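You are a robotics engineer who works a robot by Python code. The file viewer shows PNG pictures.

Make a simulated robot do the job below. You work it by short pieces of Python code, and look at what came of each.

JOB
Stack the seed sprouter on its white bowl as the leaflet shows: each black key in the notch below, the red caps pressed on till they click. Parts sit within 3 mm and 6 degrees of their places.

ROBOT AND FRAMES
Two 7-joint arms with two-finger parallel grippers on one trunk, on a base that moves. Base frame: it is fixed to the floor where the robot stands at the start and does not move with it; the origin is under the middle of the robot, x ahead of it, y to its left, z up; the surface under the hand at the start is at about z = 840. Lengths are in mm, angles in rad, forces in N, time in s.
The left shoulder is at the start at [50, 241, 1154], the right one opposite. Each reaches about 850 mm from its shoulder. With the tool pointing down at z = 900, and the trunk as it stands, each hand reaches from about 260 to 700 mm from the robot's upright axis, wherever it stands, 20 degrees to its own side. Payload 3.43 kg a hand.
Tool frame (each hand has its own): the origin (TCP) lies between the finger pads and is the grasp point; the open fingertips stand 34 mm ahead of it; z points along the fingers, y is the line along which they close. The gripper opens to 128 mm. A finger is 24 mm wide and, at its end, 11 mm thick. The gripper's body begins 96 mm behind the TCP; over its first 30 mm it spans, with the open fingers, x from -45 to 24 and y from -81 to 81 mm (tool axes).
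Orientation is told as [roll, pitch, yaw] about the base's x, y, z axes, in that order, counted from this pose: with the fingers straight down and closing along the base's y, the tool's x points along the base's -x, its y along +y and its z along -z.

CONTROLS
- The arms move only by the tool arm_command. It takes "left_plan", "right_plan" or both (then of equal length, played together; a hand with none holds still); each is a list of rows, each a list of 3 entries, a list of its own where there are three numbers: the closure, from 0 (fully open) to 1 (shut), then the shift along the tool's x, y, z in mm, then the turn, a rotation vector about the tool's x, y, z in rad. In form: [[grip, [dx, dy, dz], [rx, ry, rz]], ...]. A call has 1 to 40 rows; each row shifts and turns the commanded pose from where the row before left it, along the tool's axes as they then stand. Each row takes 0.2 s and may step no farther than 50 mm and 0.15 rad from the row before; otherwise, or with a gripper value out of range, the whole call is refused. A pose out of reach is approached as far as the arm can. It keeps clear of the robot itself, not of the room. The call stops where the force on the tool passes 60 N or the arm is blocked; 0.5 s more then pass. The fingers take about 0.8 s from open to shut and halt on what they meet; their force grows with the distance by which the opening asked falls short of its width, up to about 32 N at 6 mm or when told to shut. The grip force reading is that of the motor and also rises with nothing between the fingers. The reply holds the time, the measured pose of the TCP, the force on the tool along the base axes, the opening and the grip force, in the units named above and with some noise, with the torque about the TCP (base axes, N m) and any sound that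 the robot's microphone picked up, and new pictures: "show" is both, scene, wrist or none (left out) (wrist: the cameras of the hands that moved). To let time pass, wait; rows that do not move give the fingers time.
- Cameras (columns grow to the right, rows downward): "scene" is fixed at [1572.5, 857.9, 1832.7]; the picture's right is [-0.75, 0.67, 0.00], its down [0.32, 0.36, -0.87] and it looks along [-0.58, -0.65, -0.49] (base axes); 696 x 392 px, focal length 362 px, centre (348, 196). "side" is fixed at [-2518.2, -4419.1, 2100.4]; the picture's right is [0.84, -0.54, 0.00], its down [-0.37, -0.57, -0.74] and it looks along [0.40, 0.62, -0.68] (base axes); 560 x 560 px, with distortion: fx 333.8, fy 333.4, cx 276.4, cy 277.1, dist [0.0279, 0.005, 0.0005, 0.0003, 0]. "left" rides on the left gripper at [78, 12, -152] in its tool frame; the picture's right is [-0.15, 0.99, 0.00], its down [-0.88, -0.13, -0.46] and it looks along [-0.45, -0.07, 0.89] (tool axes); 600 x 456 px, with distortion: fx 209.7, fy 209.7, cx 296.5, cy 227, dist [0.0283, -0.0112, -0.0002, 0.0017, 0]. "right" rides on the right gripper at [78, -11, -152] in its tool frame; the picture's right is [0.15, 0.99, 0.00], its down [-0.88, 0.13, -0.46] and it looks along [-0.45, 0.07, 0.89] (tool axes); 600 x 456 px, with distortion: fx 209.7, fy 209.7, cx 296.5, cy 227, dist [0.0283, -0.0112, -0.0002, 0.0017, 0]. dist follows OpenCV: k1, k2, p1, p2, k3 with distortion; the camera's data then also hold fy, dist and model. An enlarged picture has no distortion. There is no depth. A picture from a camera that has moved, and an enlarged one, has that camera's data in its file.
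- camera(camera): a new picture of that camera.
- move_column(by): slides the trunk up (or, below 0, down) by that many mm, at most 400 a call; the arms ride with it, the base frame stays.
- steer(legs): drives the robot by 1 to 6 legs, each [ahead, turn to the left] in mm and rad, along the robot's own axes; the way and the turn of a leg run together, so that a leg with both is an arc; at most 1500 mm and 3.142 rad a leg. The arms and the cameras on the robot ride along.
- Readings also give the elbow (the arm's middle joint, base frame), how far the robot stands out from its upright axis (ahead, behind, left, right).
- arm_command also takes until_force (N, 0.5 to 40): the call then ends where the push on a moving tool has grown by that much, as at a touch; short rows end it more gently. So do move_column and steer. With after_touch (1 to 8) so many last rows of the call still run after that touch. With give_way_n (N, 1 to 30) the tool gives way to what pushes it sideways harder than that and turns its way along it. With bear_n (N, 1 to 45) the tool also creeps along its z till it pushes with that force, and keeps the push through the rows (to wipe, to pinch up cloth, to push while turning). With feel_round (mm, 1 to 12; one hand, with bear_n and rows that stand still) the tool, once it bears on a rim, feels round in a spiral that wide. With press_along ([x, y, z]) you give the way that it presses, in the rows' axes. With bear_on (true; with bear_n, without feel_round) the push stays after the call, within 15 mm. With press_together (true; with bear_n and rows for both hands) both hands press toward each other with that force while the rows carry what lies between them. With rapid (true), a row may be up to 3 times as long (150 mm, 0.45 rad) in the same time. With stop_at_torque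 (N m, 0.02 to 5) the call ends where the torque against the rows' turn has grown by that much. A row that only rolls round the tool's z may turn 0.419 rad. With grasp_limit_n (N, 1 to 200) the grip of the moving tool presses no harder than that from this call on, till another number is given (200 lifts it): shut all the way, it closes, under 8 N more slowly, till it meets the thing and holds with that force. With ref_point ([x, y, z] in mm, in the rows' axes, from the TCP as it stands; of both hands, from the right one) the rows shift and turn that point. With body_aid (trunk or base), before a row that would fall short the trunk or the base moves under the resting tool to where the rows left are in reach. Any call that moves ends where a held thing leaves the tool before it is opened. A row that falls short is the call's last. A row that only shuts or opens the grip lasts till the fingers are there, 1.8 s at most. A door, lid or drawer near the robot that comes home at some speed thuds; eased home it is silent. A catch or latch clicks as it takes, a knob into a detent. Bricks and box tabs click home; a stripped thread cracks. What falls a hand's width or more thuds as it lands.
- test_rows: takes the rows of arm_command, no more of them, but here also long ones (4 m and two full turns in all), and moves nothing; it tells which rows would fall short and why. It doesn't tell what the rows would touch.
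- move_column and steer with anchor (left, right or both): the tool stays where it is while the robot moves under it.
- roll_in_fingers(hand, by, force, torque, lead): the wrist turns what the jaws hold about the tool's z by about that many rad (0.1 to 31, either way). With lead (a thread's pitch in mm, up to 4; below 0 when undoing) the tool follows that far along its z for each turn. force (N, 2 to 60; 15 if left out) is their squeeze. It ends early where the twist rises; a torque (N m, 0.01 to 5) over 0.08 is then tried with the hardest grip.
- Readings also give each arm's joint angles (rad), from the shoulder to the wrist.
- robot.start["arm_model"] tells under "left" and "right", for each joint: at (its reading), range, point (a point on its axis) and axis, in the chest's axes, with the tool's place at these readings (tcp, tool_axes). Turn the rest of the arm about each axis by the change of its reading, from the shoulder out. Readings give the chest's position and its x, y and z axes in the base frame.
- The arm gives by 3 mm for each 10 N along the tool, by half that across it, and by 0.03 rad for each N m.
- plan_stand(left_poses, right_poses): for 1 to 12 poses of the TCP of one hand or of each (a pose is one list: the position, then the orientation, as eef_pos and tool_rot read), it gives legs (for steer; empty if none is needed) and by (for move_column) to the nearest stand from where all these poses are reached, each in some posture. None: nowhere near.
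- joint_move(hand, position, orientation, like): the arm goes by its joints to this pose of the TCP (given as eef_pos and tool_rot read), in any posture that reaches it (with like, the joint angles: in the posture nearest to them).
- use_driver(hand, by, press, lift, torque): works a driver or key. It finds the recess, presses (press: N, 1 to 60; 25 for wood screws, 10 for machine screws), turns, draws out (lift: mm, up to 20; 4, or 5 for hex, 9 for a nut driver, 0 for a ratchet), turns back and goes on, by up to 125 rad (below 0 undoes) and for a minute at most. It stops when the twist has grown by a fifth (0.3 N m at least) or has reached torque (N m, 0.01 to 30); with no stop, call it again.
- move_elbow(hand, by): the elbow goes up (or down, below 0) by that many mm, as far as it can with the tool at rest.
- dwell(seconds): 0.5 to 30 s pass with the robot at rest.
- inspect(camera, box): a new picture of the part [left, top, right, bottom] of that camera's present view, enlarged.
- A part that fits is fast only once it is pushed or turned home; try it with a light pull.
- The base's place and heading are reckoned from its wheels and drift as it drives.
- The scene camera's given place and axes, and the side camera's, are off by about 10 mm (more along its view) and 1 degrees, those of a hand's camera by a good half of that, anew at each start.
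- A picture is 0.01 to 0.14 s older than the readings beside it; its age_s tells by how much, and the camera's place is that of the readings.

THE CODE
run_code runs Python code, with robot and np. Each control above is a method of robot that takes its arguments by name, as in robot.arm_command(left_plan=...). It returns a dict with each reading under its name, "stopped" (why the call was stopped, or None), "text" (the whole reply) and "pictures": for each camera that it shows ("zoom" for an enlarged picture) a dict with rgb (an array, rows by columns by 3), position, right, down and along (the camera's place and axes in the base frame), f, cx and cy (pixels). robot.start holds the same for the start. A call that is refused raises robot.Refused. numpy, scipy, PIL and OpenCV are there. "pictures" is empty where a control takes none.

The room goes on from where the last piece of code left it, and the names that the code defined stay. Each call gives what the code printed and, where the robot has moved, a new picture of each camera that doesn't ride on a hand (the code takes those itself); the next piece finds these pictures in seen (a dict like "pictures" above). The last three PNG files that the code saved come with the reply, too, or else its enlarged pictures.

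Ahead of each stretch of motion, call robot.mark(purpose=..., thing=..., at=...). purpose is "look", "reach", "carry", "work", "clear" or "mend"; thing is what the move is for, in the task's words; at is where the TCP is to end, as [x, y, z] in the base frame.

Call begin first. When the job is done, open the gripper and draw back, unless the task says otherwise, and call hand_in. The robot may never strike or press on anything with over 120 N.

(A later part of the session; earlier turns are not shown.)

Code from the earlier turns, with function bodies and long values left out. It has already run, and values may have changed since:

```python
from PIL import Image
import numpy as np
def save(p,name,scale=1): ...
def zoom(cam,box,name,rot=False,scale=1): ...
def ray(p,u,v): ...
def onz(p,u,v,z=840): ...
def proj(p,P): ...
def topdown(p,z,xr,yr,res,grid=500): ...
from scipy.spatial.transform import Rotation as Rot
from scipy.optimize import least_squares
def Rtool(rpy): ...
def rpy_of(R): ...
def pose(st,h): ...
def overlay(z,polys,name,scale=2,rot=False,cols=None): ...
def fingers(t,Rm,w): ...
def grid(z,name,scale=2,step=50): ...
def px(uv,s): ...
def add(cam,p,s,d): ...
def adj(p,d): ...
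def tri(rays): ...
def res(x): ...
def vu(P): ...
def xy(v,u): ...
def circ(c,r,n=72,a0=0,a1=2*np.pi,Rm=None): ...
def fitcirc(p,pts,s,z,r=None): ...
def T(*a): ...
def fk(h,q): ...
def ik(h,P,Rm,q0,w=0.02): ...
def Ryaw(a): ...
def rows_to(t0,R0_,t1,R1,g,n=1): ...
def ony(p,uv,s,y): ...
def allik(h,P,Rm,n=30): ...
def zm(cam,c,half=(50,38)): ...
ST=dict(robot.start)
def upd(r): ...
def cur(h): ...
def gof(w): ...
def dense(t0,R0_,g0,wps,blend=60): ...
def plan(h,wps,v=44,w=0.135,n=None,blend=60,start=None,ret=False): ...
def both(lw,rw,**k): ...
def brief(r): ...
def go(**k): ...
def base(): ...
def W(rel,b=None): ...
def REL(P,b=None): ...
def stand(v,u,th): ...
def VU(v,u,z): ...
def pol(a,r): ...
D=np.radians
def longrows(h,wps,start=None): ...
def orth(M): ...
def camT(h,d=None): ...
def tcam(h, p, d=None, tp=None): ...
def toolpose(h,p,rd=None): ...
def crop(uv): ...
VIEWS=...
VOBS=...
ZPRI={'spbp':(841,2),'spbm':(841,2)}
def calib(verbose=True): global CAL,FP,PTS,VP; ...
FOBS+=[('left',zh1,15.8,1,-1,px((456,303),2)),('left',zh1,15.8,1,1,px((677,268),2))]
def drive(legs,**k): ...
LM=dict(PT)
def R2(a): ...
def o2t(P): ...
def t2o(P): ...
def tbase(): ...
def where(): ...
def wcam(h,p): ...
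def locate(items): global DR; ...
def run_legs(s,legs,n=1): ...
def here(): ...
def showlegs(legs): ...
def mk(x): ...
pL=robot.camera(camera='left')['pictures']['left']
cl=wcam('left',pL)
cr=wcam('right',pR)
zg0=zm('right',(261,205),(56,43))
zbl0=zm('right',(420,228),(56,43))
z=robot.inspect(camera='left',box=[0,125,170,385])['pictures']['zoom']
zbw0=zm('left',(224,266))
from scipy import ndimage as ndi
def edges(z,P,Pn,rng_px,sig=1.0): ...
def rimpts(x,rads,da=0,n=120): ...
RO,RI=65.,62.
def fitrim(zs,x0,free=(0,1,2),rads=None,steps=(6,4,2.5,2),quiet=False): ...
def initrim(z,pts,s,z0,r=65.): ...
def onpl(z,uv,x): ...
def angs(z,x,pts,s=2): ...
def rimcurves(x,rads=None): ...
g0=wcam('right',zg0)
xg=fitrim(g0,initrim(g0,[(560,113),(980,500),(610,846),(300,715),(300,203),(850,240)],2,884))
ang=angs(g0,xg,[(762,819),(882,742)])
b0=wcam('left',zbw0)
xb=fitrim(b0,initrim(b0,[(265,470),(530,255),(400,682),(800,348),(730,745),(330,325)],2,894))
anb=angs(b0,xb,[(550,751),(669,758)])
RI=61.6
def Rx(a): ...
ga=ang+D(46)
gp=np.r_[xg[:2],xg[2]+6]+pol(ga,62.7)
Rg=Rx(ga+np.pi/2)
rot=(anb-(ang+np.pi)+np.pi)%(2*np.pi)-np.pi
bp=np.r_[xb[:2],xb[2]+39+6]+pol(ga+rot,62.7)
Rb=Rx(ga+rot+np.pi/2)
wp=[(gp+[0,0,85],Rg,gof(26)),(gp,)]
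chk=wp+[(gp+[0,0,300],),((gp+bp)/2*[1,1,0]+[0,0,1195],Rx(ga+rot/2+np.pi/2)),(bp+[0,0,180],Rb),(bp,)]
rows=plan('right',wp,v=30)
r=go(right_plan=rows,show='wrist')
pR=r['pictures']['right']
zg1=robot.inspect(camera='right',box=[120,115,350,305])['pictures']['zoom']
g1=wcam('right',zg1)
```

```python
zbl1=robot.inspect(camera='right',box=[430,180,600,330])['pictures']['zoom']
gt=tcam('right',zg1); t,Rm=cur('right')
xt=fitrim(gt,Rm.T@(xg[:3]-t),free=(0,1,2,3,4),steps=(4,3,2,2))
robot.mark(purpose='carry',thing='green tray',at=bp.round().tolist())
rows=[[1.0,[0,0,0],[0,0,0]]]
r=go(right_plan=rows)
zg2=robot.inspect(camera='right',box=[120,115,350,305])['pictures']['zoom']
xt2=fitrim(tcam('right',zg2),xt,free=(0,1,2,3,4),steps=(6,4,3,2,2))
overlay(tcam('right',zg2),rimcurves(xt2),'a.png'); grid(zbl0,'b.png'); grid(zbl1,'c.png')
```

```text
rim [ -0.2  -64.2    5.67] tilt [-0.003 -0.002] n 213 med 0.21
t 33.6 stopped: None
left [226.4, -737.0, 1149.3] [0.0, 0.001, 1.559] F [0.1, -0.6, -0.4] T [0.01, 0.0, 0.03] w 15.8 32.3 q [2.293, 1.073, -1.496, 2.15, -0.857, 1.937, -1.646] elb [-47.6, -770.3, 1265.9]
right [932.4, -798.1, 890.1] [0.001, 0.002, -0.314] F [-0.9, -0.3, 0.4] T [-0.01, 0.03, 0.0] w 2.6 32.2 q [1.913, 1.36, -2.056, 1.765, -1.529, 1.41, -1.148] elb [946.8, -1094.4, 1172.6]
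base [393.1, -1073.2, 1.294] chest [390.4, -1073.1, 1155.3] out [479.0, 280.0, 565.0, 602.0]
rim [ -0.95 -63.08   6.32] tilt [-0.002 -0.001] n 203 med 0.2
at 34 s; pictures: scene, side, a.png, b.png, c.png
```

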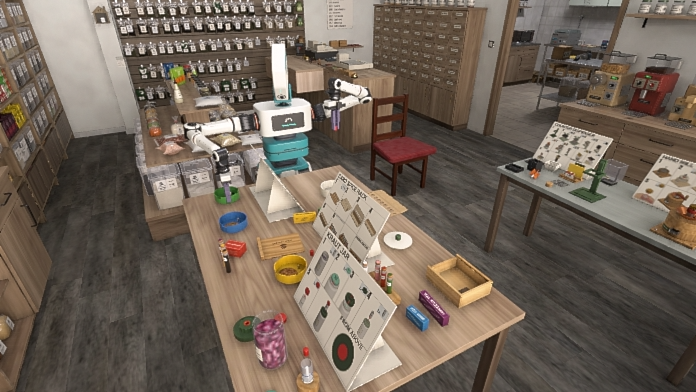

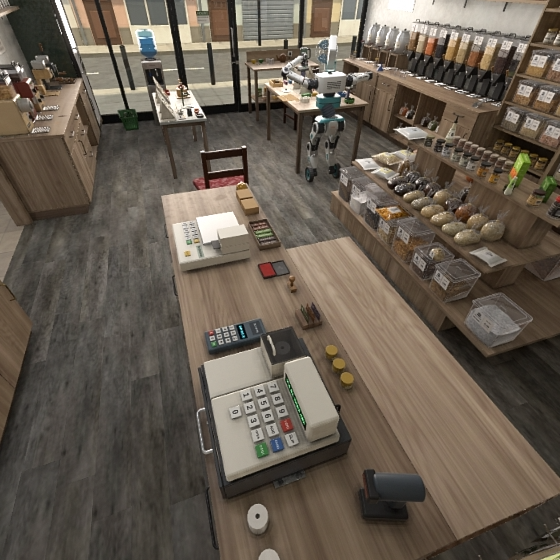

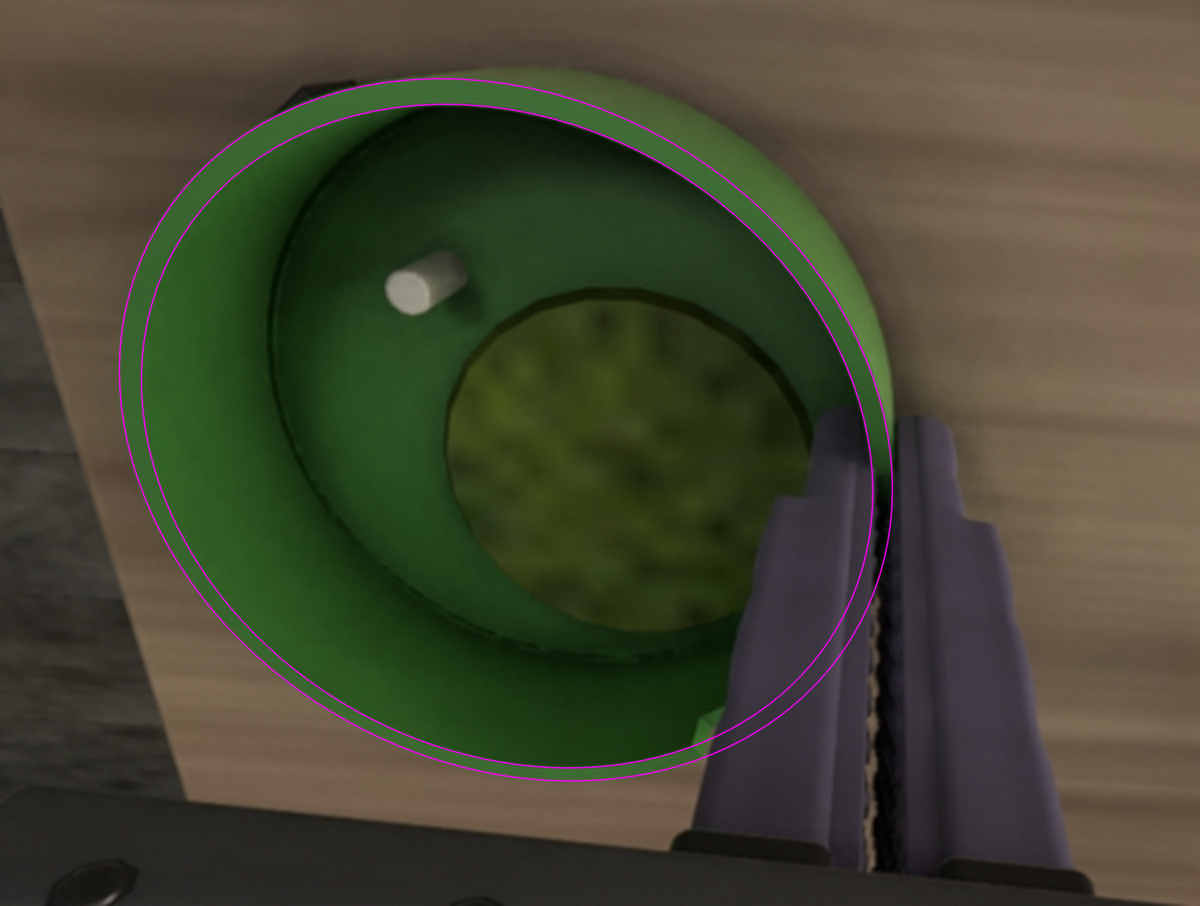

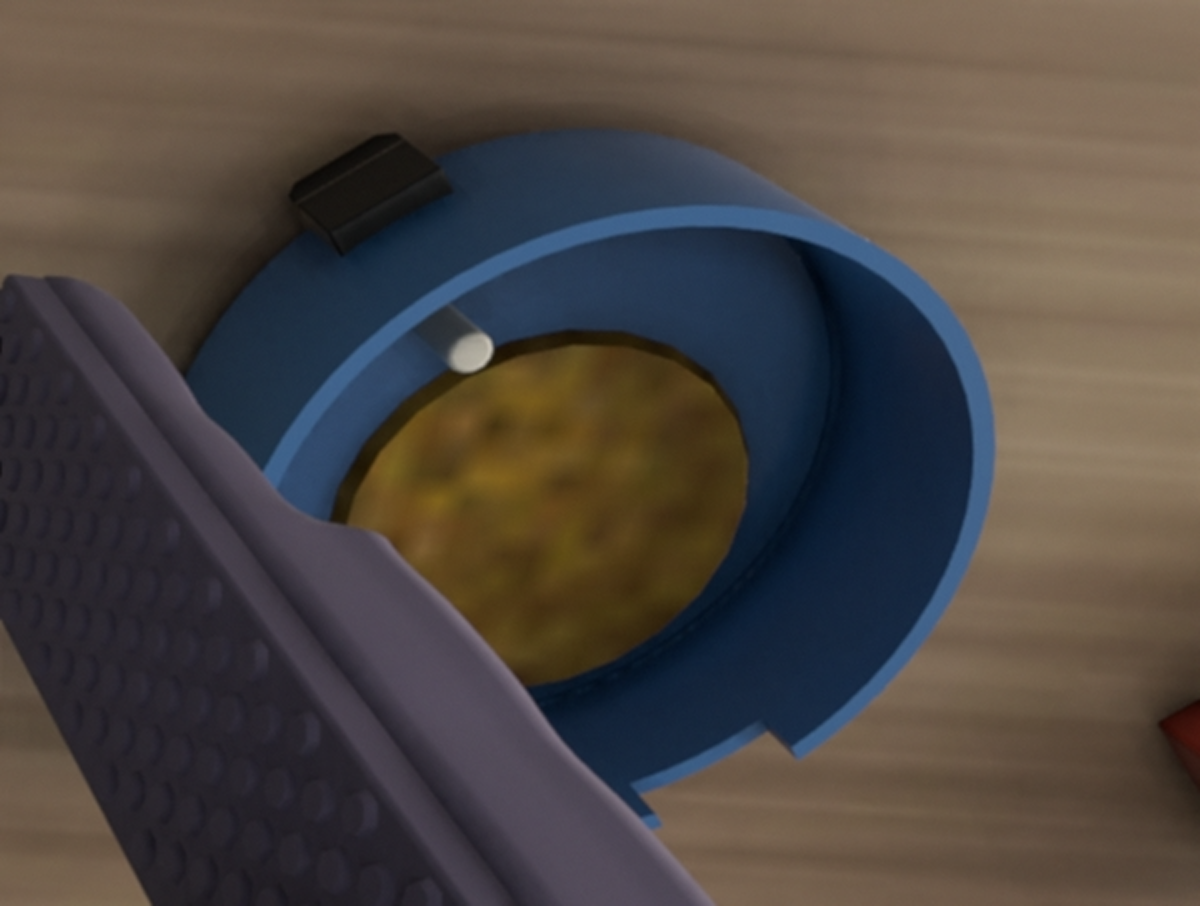

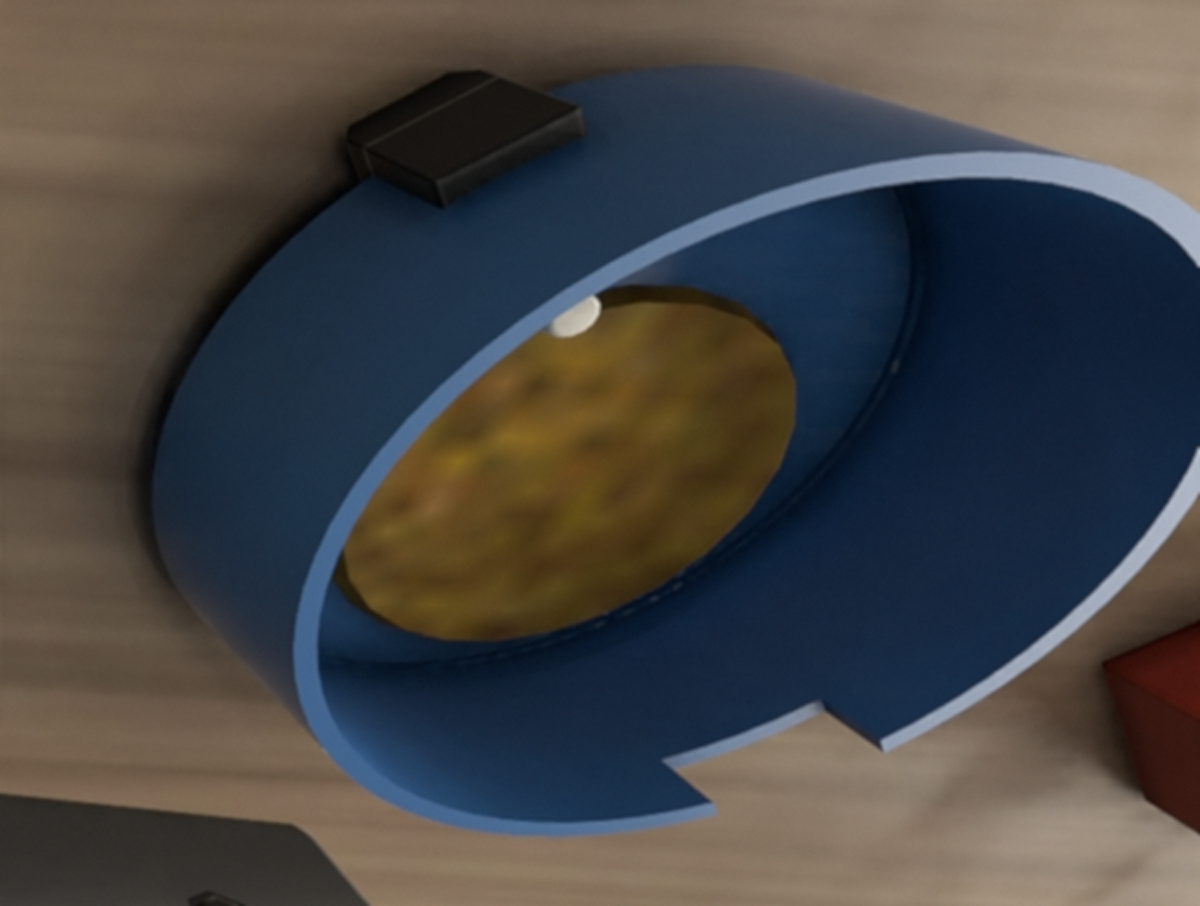

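```python
FOBS+=[('right',zg1,26.5,1,-1,px((816,401),2)),('right',zg1,26.5,1,1,px((956,424),2))]
VOBS+=[('R3',zg0,'gpeg',px((467,301),2)),('R4',zg1,'gpeg',px((402,287),2)),('R3',zg0,'gn',px((882,742),2)),('R4',zg1,'gn',px((795,699),2)),
       ('R3',zbl0,'bn1',px((800,758),2)),('R4',zbl1,'bn1',px((886,751),2)),('R3',zbl0,'bn2',px((660,825),2)),('R4',zbl1,'bn2',px((716,813),2)),
       ('R3',zbl0,'bk',px((341,254),2)),('R4',zbl1,'bk',px((443,207),2))]
ZPRI.update(gn=(883.8,1.5),bn1=(883.8,1.5))
calib()
def TV(v,u,z): return t2o(VU(v,u,z))
def traypose(c,ax,off):  # TCP pose for tray centre c (xy, TCP z), tool x azimuth ax
    Rm=Rx(ax); return (np.asarray(c,float)-Rm@np.array([off[0],off[1],0]),Rm)
a0=ga+np.pi/2; off=xt2[:2]
wpR=[traypose(np.r_[xg[:2],1000],a0,off),traypose(TV(740,110,1195),a0+rot*0.25,off),traypose(TV(440,110,1195),a0+rot*0.85,off),traypose(TV(310,170,1045),a0+rot,off)]
wpL=[(W([430,265,1050]),Ryaw(base()[1]+D(10)))]
k=both(wpL,wpR,blend=45)
rows,Xs,Rs,Gs=plan('right',wpR,blend=45,ret=True)
for x,R_ in zip(Xs,Rs): print(vu(o2t(x+R_@np.r_[off,51])).round(),end=' ')
print(); print(robot.test_rows(**k)['text'])
```

```text
left [-0.488  0.141 -0.356] [-3.681  5.656  8.762] sd [0.67  0.544 0.743] [2.451 3.475 1.241]
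right [ 2.582  1.988 -0.574] [-2.536 -0.483  5.051] sd [0.62  0.745 0.758] [3.181 3.207 1.775]
pad [11.716  0.885 34.051]
res [ 0.8  0.2 -0.3  0.1 -0.3  0.2  0.7  0.1  0.6  0.6 -0.9 -1.5  0.3 -0.7 -0.4  0.9  0.3 -0.8 -0.  -0.3 -0.5 -0.4 -0.4  0.9 -0.3  1.8  1.3 -0.4 -0.1  0.   0.
  0.  -0.   0.5  0.3 -0.1  0.3 -0.8 -0.5  0.1 -0.1  0.3  0.1 -0.2  0.1 -0.4 -0.1  0.2 -0.2 -0.2  0.1  0.2  0.1 -0.6 -0.2  0.7 -0.4  0.7  0.5 -0.9 -0.1  0.1
  0.1 -0.1  0.2 -0.4 -0.2  0.4 -0.   0.2  0.  -0.2]
{'bk': array([ 963.3, -618.7,  860.2]), 'bn1': array([1069.1, -541.2,  883.6]), 'bn2': array([1079.9, -565.3,  884.1]), 'cap1': array([627.9, 228.1, 861.5]), 'cardm': array([ 177. , -370.5,  840.2]), 'cardp': array([ 237. , -126.3,  837.5]), 'gn': array([ 964.9, -819.1,  885.1]), 'gpeg': array([ 882. , -874.8,  861.5]), 'rack': array([735.6, 112.2, 861. ]), 'spbm': array([ 520.4, -290.8,  840.4]), 'spbp': array([619.4, 117.3, 840.1])}
[751. 110. 856.] [751. 110. 891.] [752. 109. 934.] [750. 108. 976.] [ 747.  107. 1019.] [ 744.  107. 1062.] [ 742.  108. 1104.] [ 729.  109. 1135.] [ 703.  108. 1144.] [ 670.  106. 1144.] [ 638.  106. 1144.] [ 608.  106. 1144.] [ 578.  106. 1144.] [ 549.  107. 1144.] [ 522.  108. 1144.] [ 495.  109. 1144.] [ 470.  109. 1144.] [ 445.  113. 1139.] [ 416.  121. 1116.] [ 389.  134. 1086.] [ 362.  146. 1055.] [ 336.  158. 1025.] [ 319.  166. 1004.] [310. 170. 994.] 
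every row is in reach
at 34 s; pictures: scene, side
```

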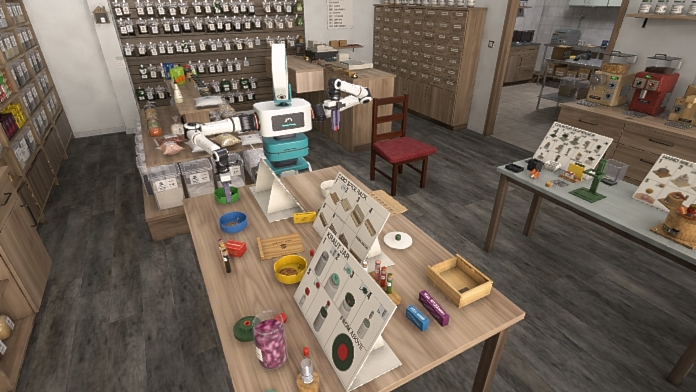

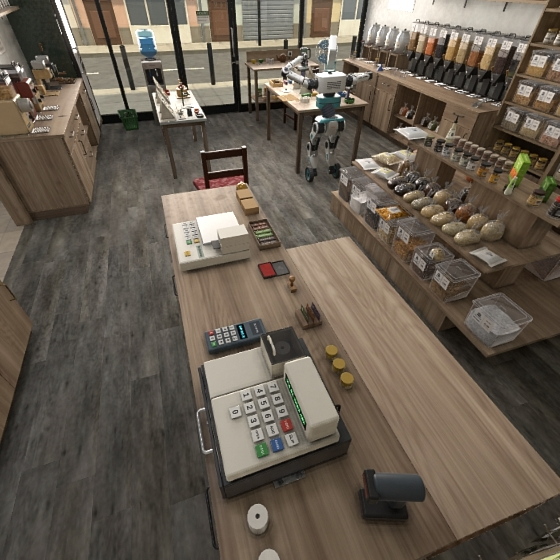

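```python
t,Rm=cur('right')
r=go(right_plan=plan('right',[(t+[0,0,70],)]))
zg3=robot.inspect(camera='right',box=[120,115,350,305])['pictures']['zoom']
xt3=fitrim(tcam('right',zg3),xt2,free=(0,1,2,3,4),steps=(10,6,4,3,2,2))
overlay(tcam('right',zg3),rimcurves(xt3),'a.png')
zg3g=tcam('right',zg3)
if np.abs(xt3[3:]).max()<0.04 and np.linalg.norm(xt3[:3]-xt2[:3])<4:
    r=go(**both(wpL,wpR[1:],blend=45),show='wrist')
    pR=r['pictures']['right'];pL=r['pictures']['left']; save(pR,'b.png',2); save(pL,'c.png',2)
```

```text
t 34.9 stopped: None
left [226.5, -737.0, 1149.3] [0.0, 0.001, 1.559] F [0.3, -0.3, -0.1] T [-0.01, 0.01, -0.02] w 15.8 32.0 q [2.293, 1.072, -1.496, 2.15, -0.855, 1.937, -1.646] elb [-49.8, -768.0, 1262.7]
right [932.6, -799.1, 959.9] [0.001, 0.002, -0.314] F [-0.1, 0.0, -1.0] T [0.01, -0.01, 0.01] w 2.6 32.1 q [2.012, 1.363, -1.95, 1.761, -1.475, 1.606, -1.15] elb [946.0, -1096.4, 1180.2]
base [393.1, -1073.2, 1.294] chest [390.6, -1073.1, 1155.3] out [479.0, 280.0, 565.0, 601.0]
rim [ -1.05 -62.9    6.3 ] tilt [0.002 0.002] n 200 med 0.23
t 39.7 stopped: None
left [255.1, -587.1, 1049.6] [-0.004, -0.005, 1.468] F [0.6, -0.3, 0.4] T [0.0, 0.01, 0.0] w 15.8 31.5 q [1.972, 0.946, -1.651, 1.827, -1.281, 1.744, -2.072] elb [-10.8, -717.0, 1226.4]
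right [534.9, -744.9, 1044.5] [0.005, -0.002, -2.592] F [-0.7, -0.3, -0.3] T [0.01, -0.02, 0.01] w 2.6 32.5 q [2.436, 0.295, -2.079, 1.915, -0.803, 1.206, 1.993] elb [763.4, -913.6, 1373.7]
base [393.1, -1073.2, 1.294] chest [390.4, -1074.4, 1151.7] out [479.0, 280.0, 545.0, 378.0]
at 40 s; pictures: scene, side, a.png, b.png, c.png
```

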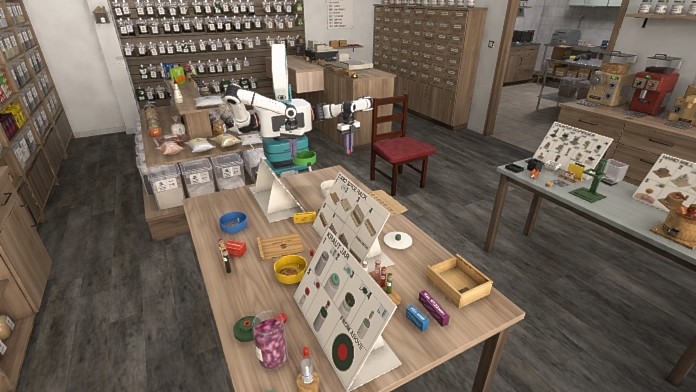

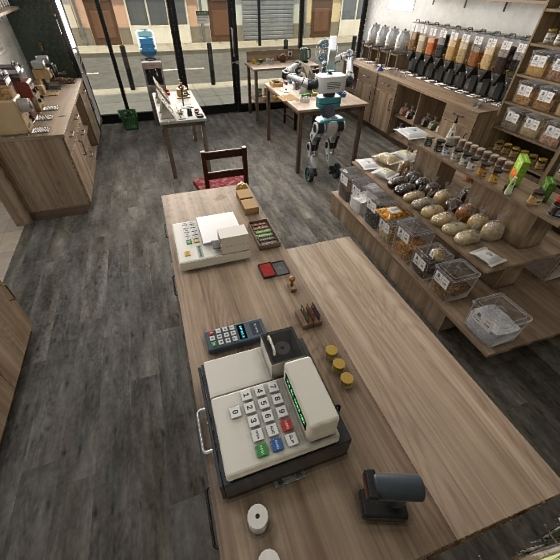

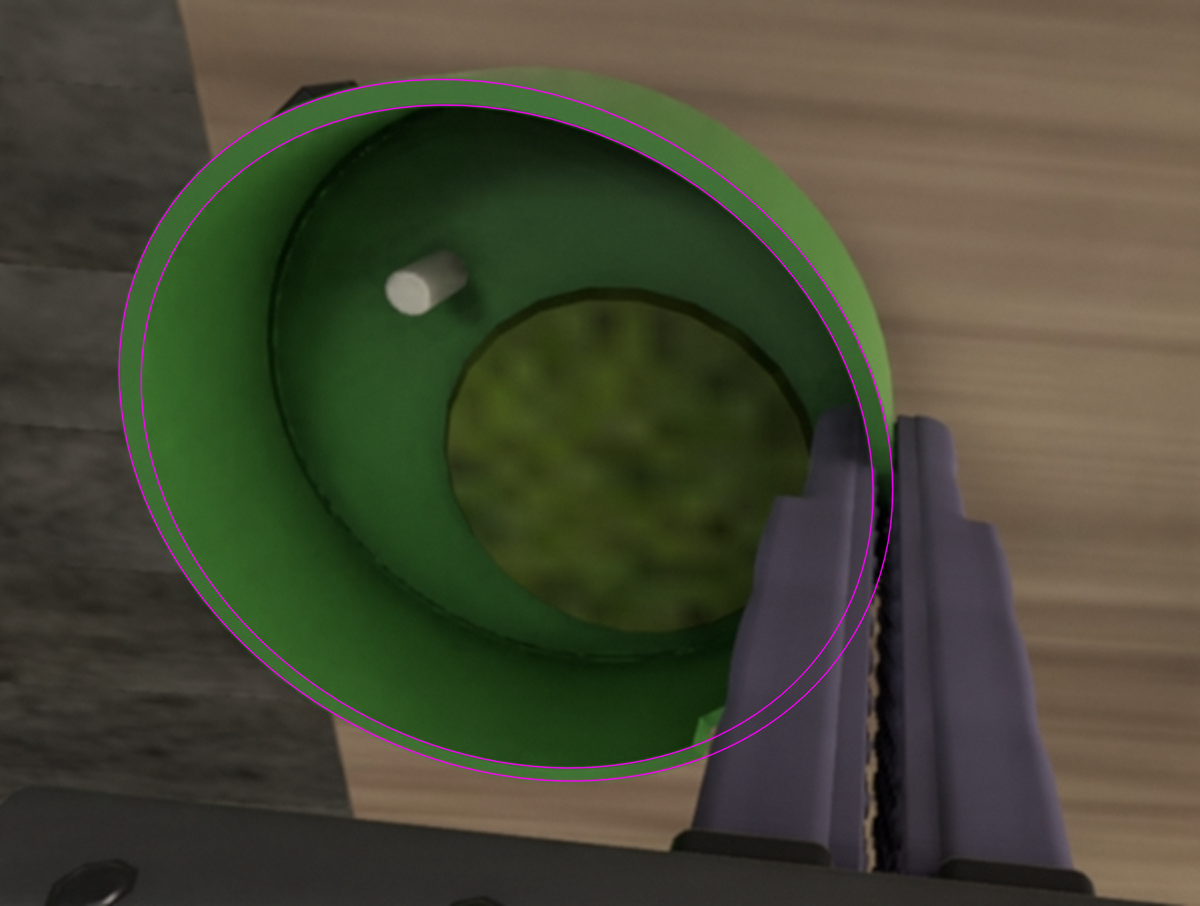

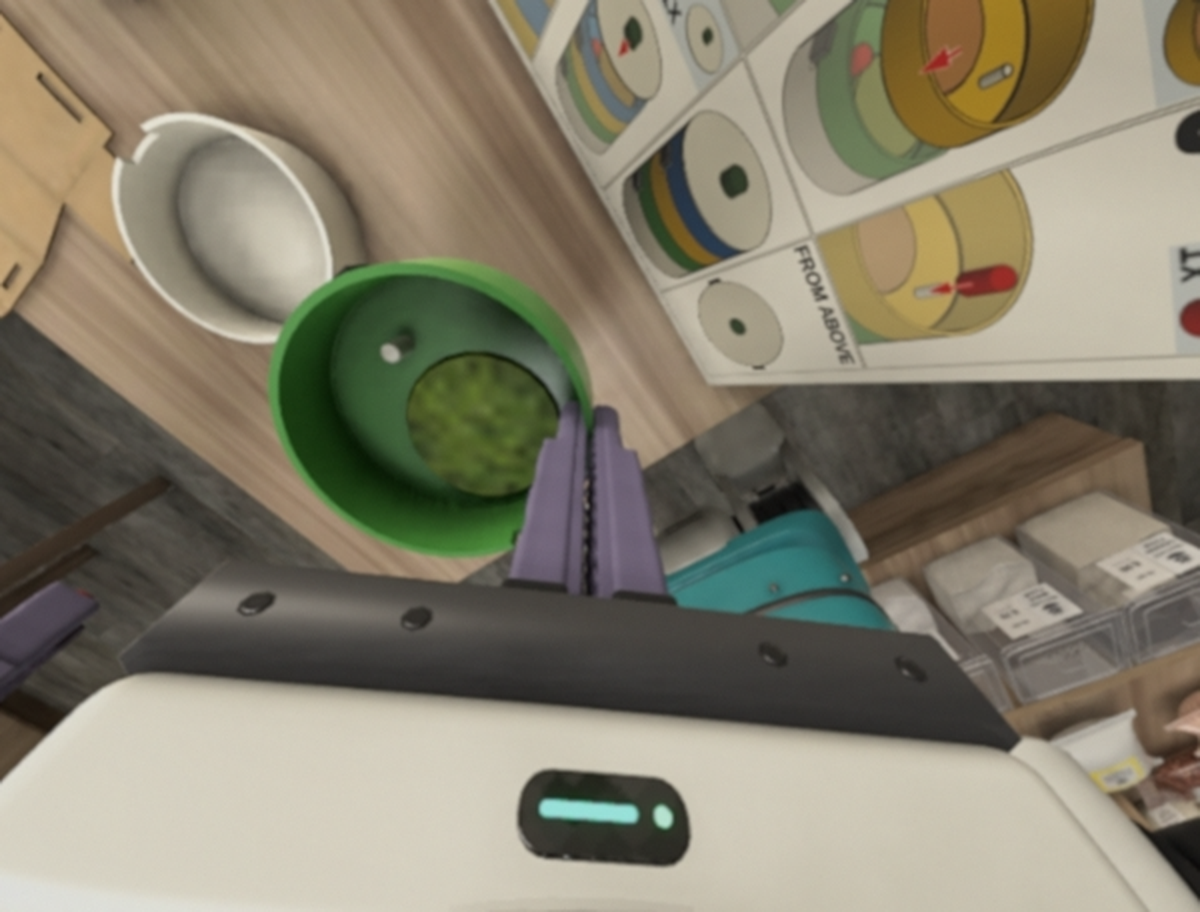

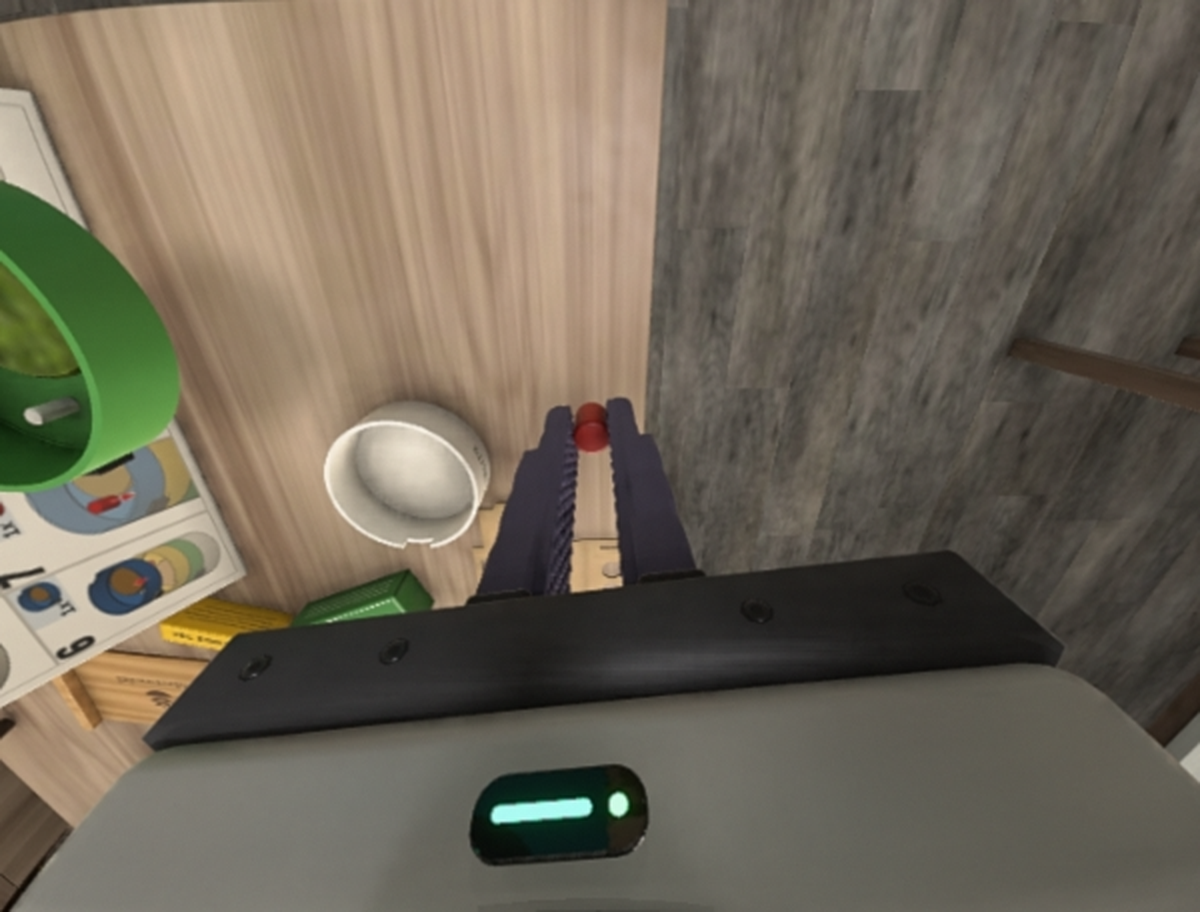

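```python
def zrim(h,cam,x,r=72,m=6):
    uv=proj(cam,circ(x[:3],r)); a=uv.min(0)-m; b=uv.max(0)+m
    return robot.inspect(camera=h,box=[int(max(a[0],0)),int(max(a[1],0)),int(min(b[0],600)),int(min(b[1],456))])['pictures']['zoom']
VIEWS['R5']=('right',toolpose('right',pR,cur('right'))); VIEWS['L5']=('left',toolpose('left',pL,cur('left')))
zb5r=zrim('right',wcam('right',pR),xb); zb5l=zrim('left',wcam('left',pL),xb)
b5r=wcam('right',zb5r); b5l=wcam('left',zb5l)
xbr=fitrim(b5r,xb,steps=(14,10,6,4,2,2)); xbl=fitrim(b5l,xb,steps=(14,10,6,4,2,2))
overlay(b5r,rimcurves(xbr),'a.png');overlay(b5l,rimcurves(xbl),'b.png')
zg5=robot.inspect(camera='right',box=[120,115,350,305])['pictures']['zoom']
xt5=fitrim(tcam('right',zg5),xt3,free=(0,1,2,3,4),steps=(6,4,3,2,2)); overlay(tcam('right',zg5),rimcurves(xt5),'c.png');
```

```text
rim [ 446.21 -516.4   889.45] tilt [0. 0.] n 183 med 0.32
rim [ 445.38 -517.34  889.  ] tilt [0. 0.] n 222 med 0.23
rim [ -0.97 -62.84   6.3 ] tilt [-0.     0.002] n 206 med 0.22
at 40 s; pictures: a.png, b.png, c.png
```

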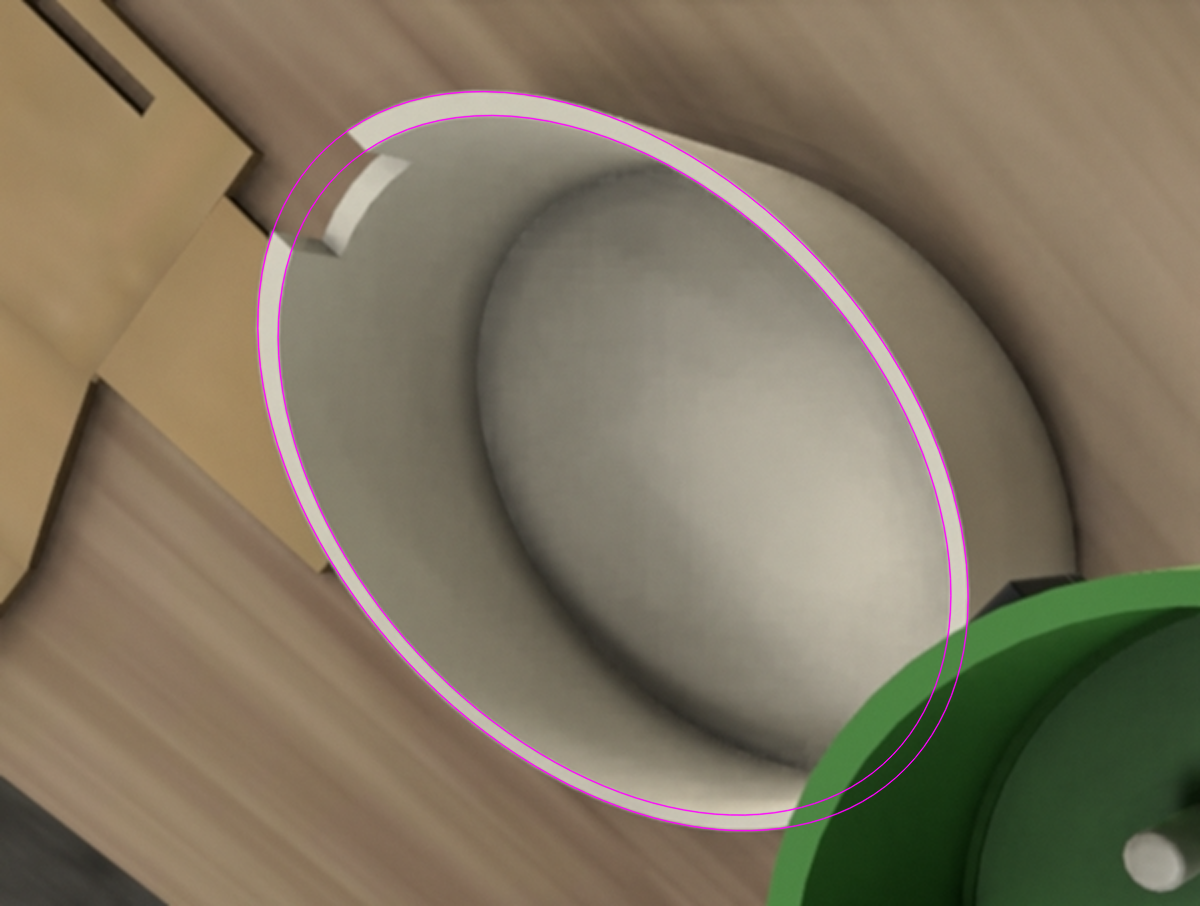

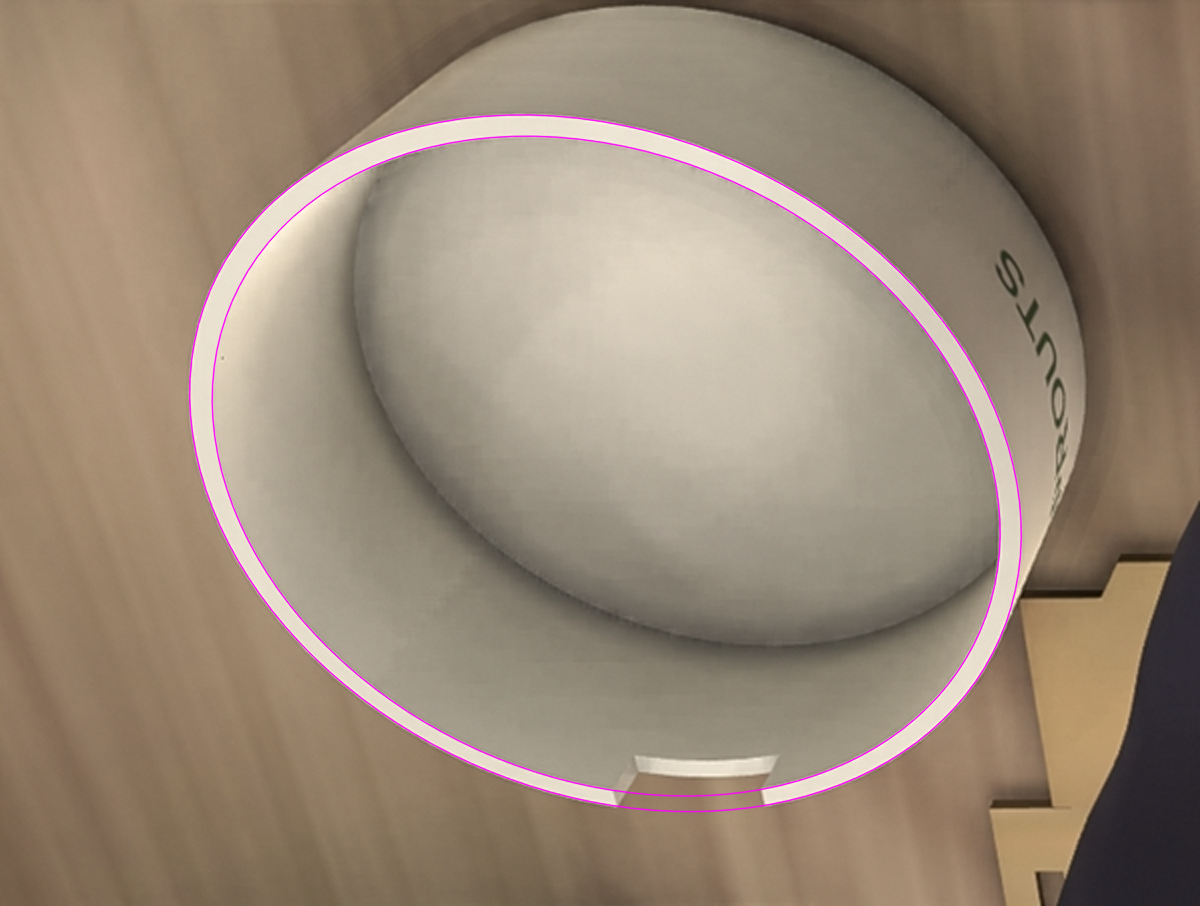

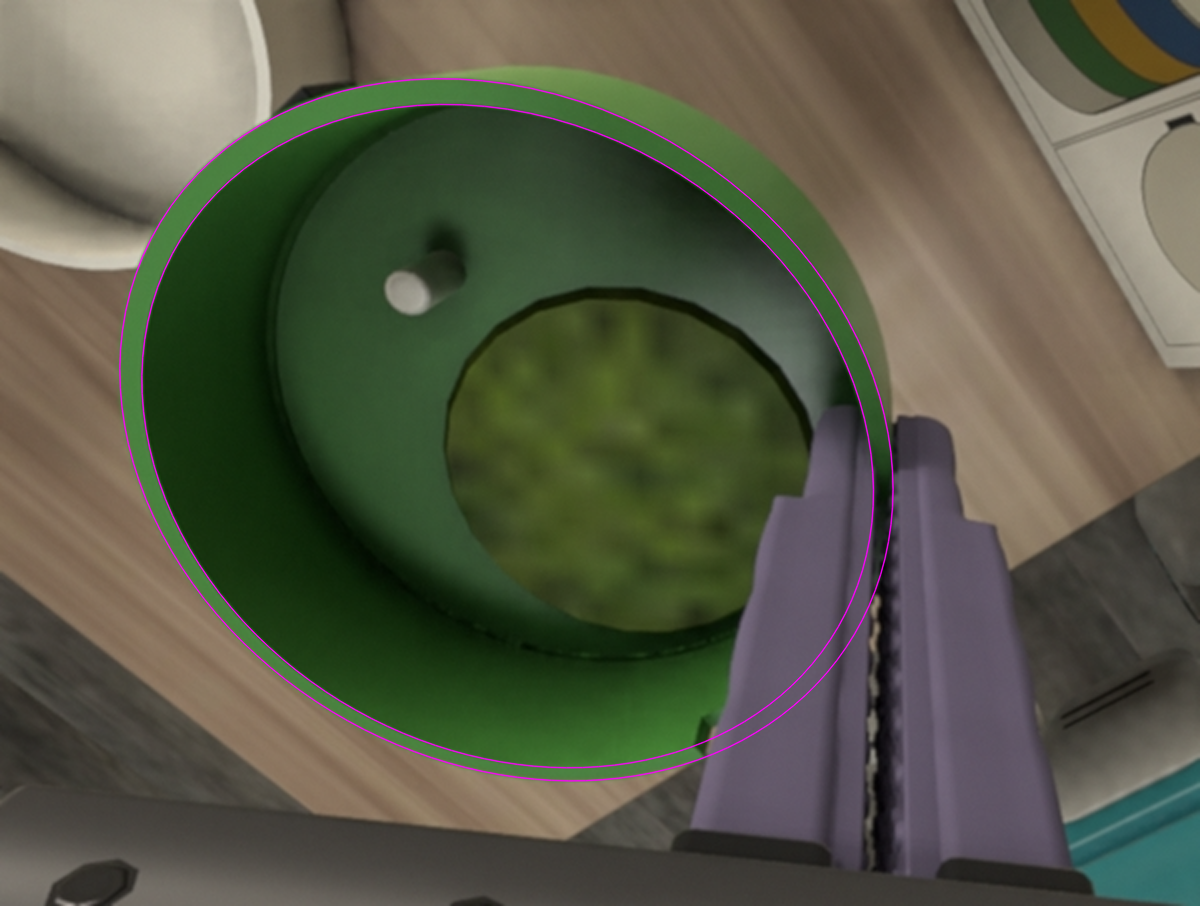

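```python
n1=angs(b5r,xbr,[(347,131),(273,231)]); n2=angs(b5l,xbl,[(618,806),(765,805)])
gt5=tcam('right',zg5)
xx=xt5.copy(); xx[2]+=22.3; pk=angs(gt5,xx,[(409,292),(409,292)])
nc=angs(gt5,xt5,[(703,758),(703,758)])
print('key dir in tool',np.degrees(pk),np.degrees(nc)+180-11.8)
VOBS+=[('R5',zb5r,'wn1',px((347,131),2)),('L5',zb5l,'wn1',px((618,806),2)),('L3',zbw0,'wn1',px((550,751),2)),('R5',zb5r,'wn2',px((273,231),2)),('L5',zb5l,'wn2',px((765,805),2)),('L3',zbw0,'wn2',px((669,758),2))]
calib()
def refit(h,z,view,x,**k):
    c=tcam(h,z,tp=VP[view]); return c,fitrim(c,x,**k)
b5r,xbr=refit('right',zb5r,'R5',xbr); b5l,xbl=refit('left',zb5l,'L5',xbl)
n1=angs(b5r,xbr,[(347,131),(273,231)]); n2=angs(b5l,xbl,[(618,806),(765,805)])
gt5=tcam('right',zg5); xt5=fitrim(gt5,xt5,free=(0,1,2,3,4)); xx=xt5.copy(); xx[2]+=22.3; pk=angs(gt5,xx,[(409,292),(409,292)])
print(VP['R5'][0],cur('right')[0],rpy_of(VP['R5'][1]),ST['right_tool_rot'])
```

```text
pts r [64.9 64.9] dir 75.14 width 25.5
 pts r [65. 65.] dir 75.82 width 25.4
 pts r [36.2 36.2] dir -45.51 width 0.0
 pts r [65.1 65.1] dir 147.21 width 0.0
key dir in tool -45.50845121146546 315.4051272015731
left [-0.485  0.186 -0.306] [-3.482  5.593  8.858] sd [0.554 0.521 0.713] [2.356 2.806 1.197]
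right [ 2.609  1.784 -0.485] [-3.382 -0.726  4.655] sd [0.601 0.661 0.731] [2.82  3.054 1.654]
pad [11.714  0.881 34.078]
res [ 0.8  0.3 -0.3  0.1 -0.3  0.2  0.8  0.   0.5  0.6 -1.  -1.5  0.4 -0.7 -0.4  0.9  0.3 -0.8 -0.1 -0.3 -0.4 -0.4 -0.5  0.9 -0.2  1.8  1.3 -0.4 -0.1  0.   0.
  0.  -0.   0.5  0.3 -0.1  0.3 -0.8 -0.5  0.1 -0.1  0.3  0.1 -0.2  0.1 -0.4 -0.1  0.2 -0.1 -0.2  0.   0.2  0.1 -0.6 -0.2  0.7 -0.5  0.7  0.5 -0.9 -0.   0.1
  0.  -0.1  0.2 -0.4 -0.2  0.4 -0.   0.2  0.  -0.2 -0.2 -0.1 -0.1 -0.1  0.1 -0.2  0.2  0.1  0.2  0.3 -0.2  0.1]
{'bk': array([ 963.4, -618.6,  860.2]), 'bn1': array([1069.1, -541. ,  883.7]), 'bn2': array([1079.9, -565.2,  884.1]), 'cap1': array([628. , 228.1, 861.5]), 'cardm': array([ 177.2, -370.2,  840.5]), 'cardp': array([ 237.1, -126.2,  837.6]), 'gn': array([ 964.9, -819. ,  885. ]), 'gpeg': array([ 882. , -874.8,  861.5]), 'rack': array([735.6, 112.2, 861. ]), 'spbm': array([ 520.3, -290.5,  840.5]), 'spbp': array([619.4, 117.3, 840.1]), 'wn1': array([ 474.2, -457.5,  887.9]), 'wn2': array([ 449.5, -451.1,  887.9])}
rim [ 445.98 -516.62  888.93] tilt [0. 0.] n 183 med 0.32
rim [ 445.28 -517.02  889.19] tilt [0. 0.] n 222 med 0.23
 pts r [64.9 64.9] dir 75.15 width 25.5
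 pts r [65. 65.] dir 75.82 width 25.4
rim [ -1.   -62.88   6.41] tilt [-0.001  0.002] n 206 med 0.22
 pts r [36.2 36.2] dir -45.52 width 0.0
[ 534.671 -745.125 1043.973] [ 534.9 -744.9 1044.5] [ 0.005 -0.002 -2.593] [0.005, -0.002, -2.592]
at 40 s; pictures: none, as the robot has not moved
```

```python
HT=44.7
cb=np.array([445.8,-516.7,889.0]); KEY=D(75.4)
def placepose(c,keyaz,xt,pk,gap):
    Rm=Rx(keyaz+pk); t=np.r_[c[:2],c[2]+gap+HT]-Rm@xt[:3]; return t,Rm
tp,Rp=placepose(cb,KEY,xt5,D(-44.6),10)
print(tp)
robot.mark(purpose='carry',thing='green tray',at=(tp-[0,0,16]).round().tolist())
r=go(right_plan=plan('right',[(tp+[0,0,40],Rp),(tp,)],v=35,blend=30),show='both')
pR=r['pictures']['right'];pL=robot.camera(camera='left')['pictures']['left']
zg6=robot.inspect(camera='right',box=[120,100,350,290])['pictures']['zoom']
g6=wcam('right',zg6); t,Rm=toolpose('right',pR,cur('right')); ct=t+Rm@xt5[:3]; print('tray centre',ct)
overlay(g6,[circ(cb,65),circ(ct,65)],'a.png')
z6l=zrim('left',wcam('left',pL),cb+[0,0,15],r=85); l6=wcam('left',z6l)
x6l=fitrim(l6,ct,steps=(10,6,4,2,2)); overlay(l6,[circ(cb,65),circ(x6l[:3],65)],'b.png'); grid(zg6,'c.png')
```

```text
[ 478.858 -570.199  950.113]
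t 42.0 stopped: None
left [255.3, -587.1, 1049.3] [-0.004, -0.005, 1.468] F [0.5, 0.3, 0.3] T [0.0, -0.03, -0.03] w 15.8 31.8 q [1.972, 0.948, -1.651, 1.827, -1.281, 1.744, -2.072] elb [-10.8, -717.0, 1226.4]
right [477.8, -568.9, 949.9] [-0.006, 0.004, -2.6] F [-0.3, 0.1, 0.2] T [-0.06, -0.04, 0.01] w 2.6 32.2 q [1.977, -0.143, -2.152, 1.07, -0.885, 1.269, 1.737] elb [652.5, -799.9, 1264.9]
base [393.1, -1073.2, 1.294] chest [390.4, -1074.3, 1151.7] out [596.0, 280.0, 545.0, 299.0]
tray centre [ 444.32  -514.561  944.177]
rim [ 445.15 -516.63  944.76] tilt [0. 0.] n 168 med 0.27
at 42 s; pictures: scene, side, a.png, b.png, c.png
```

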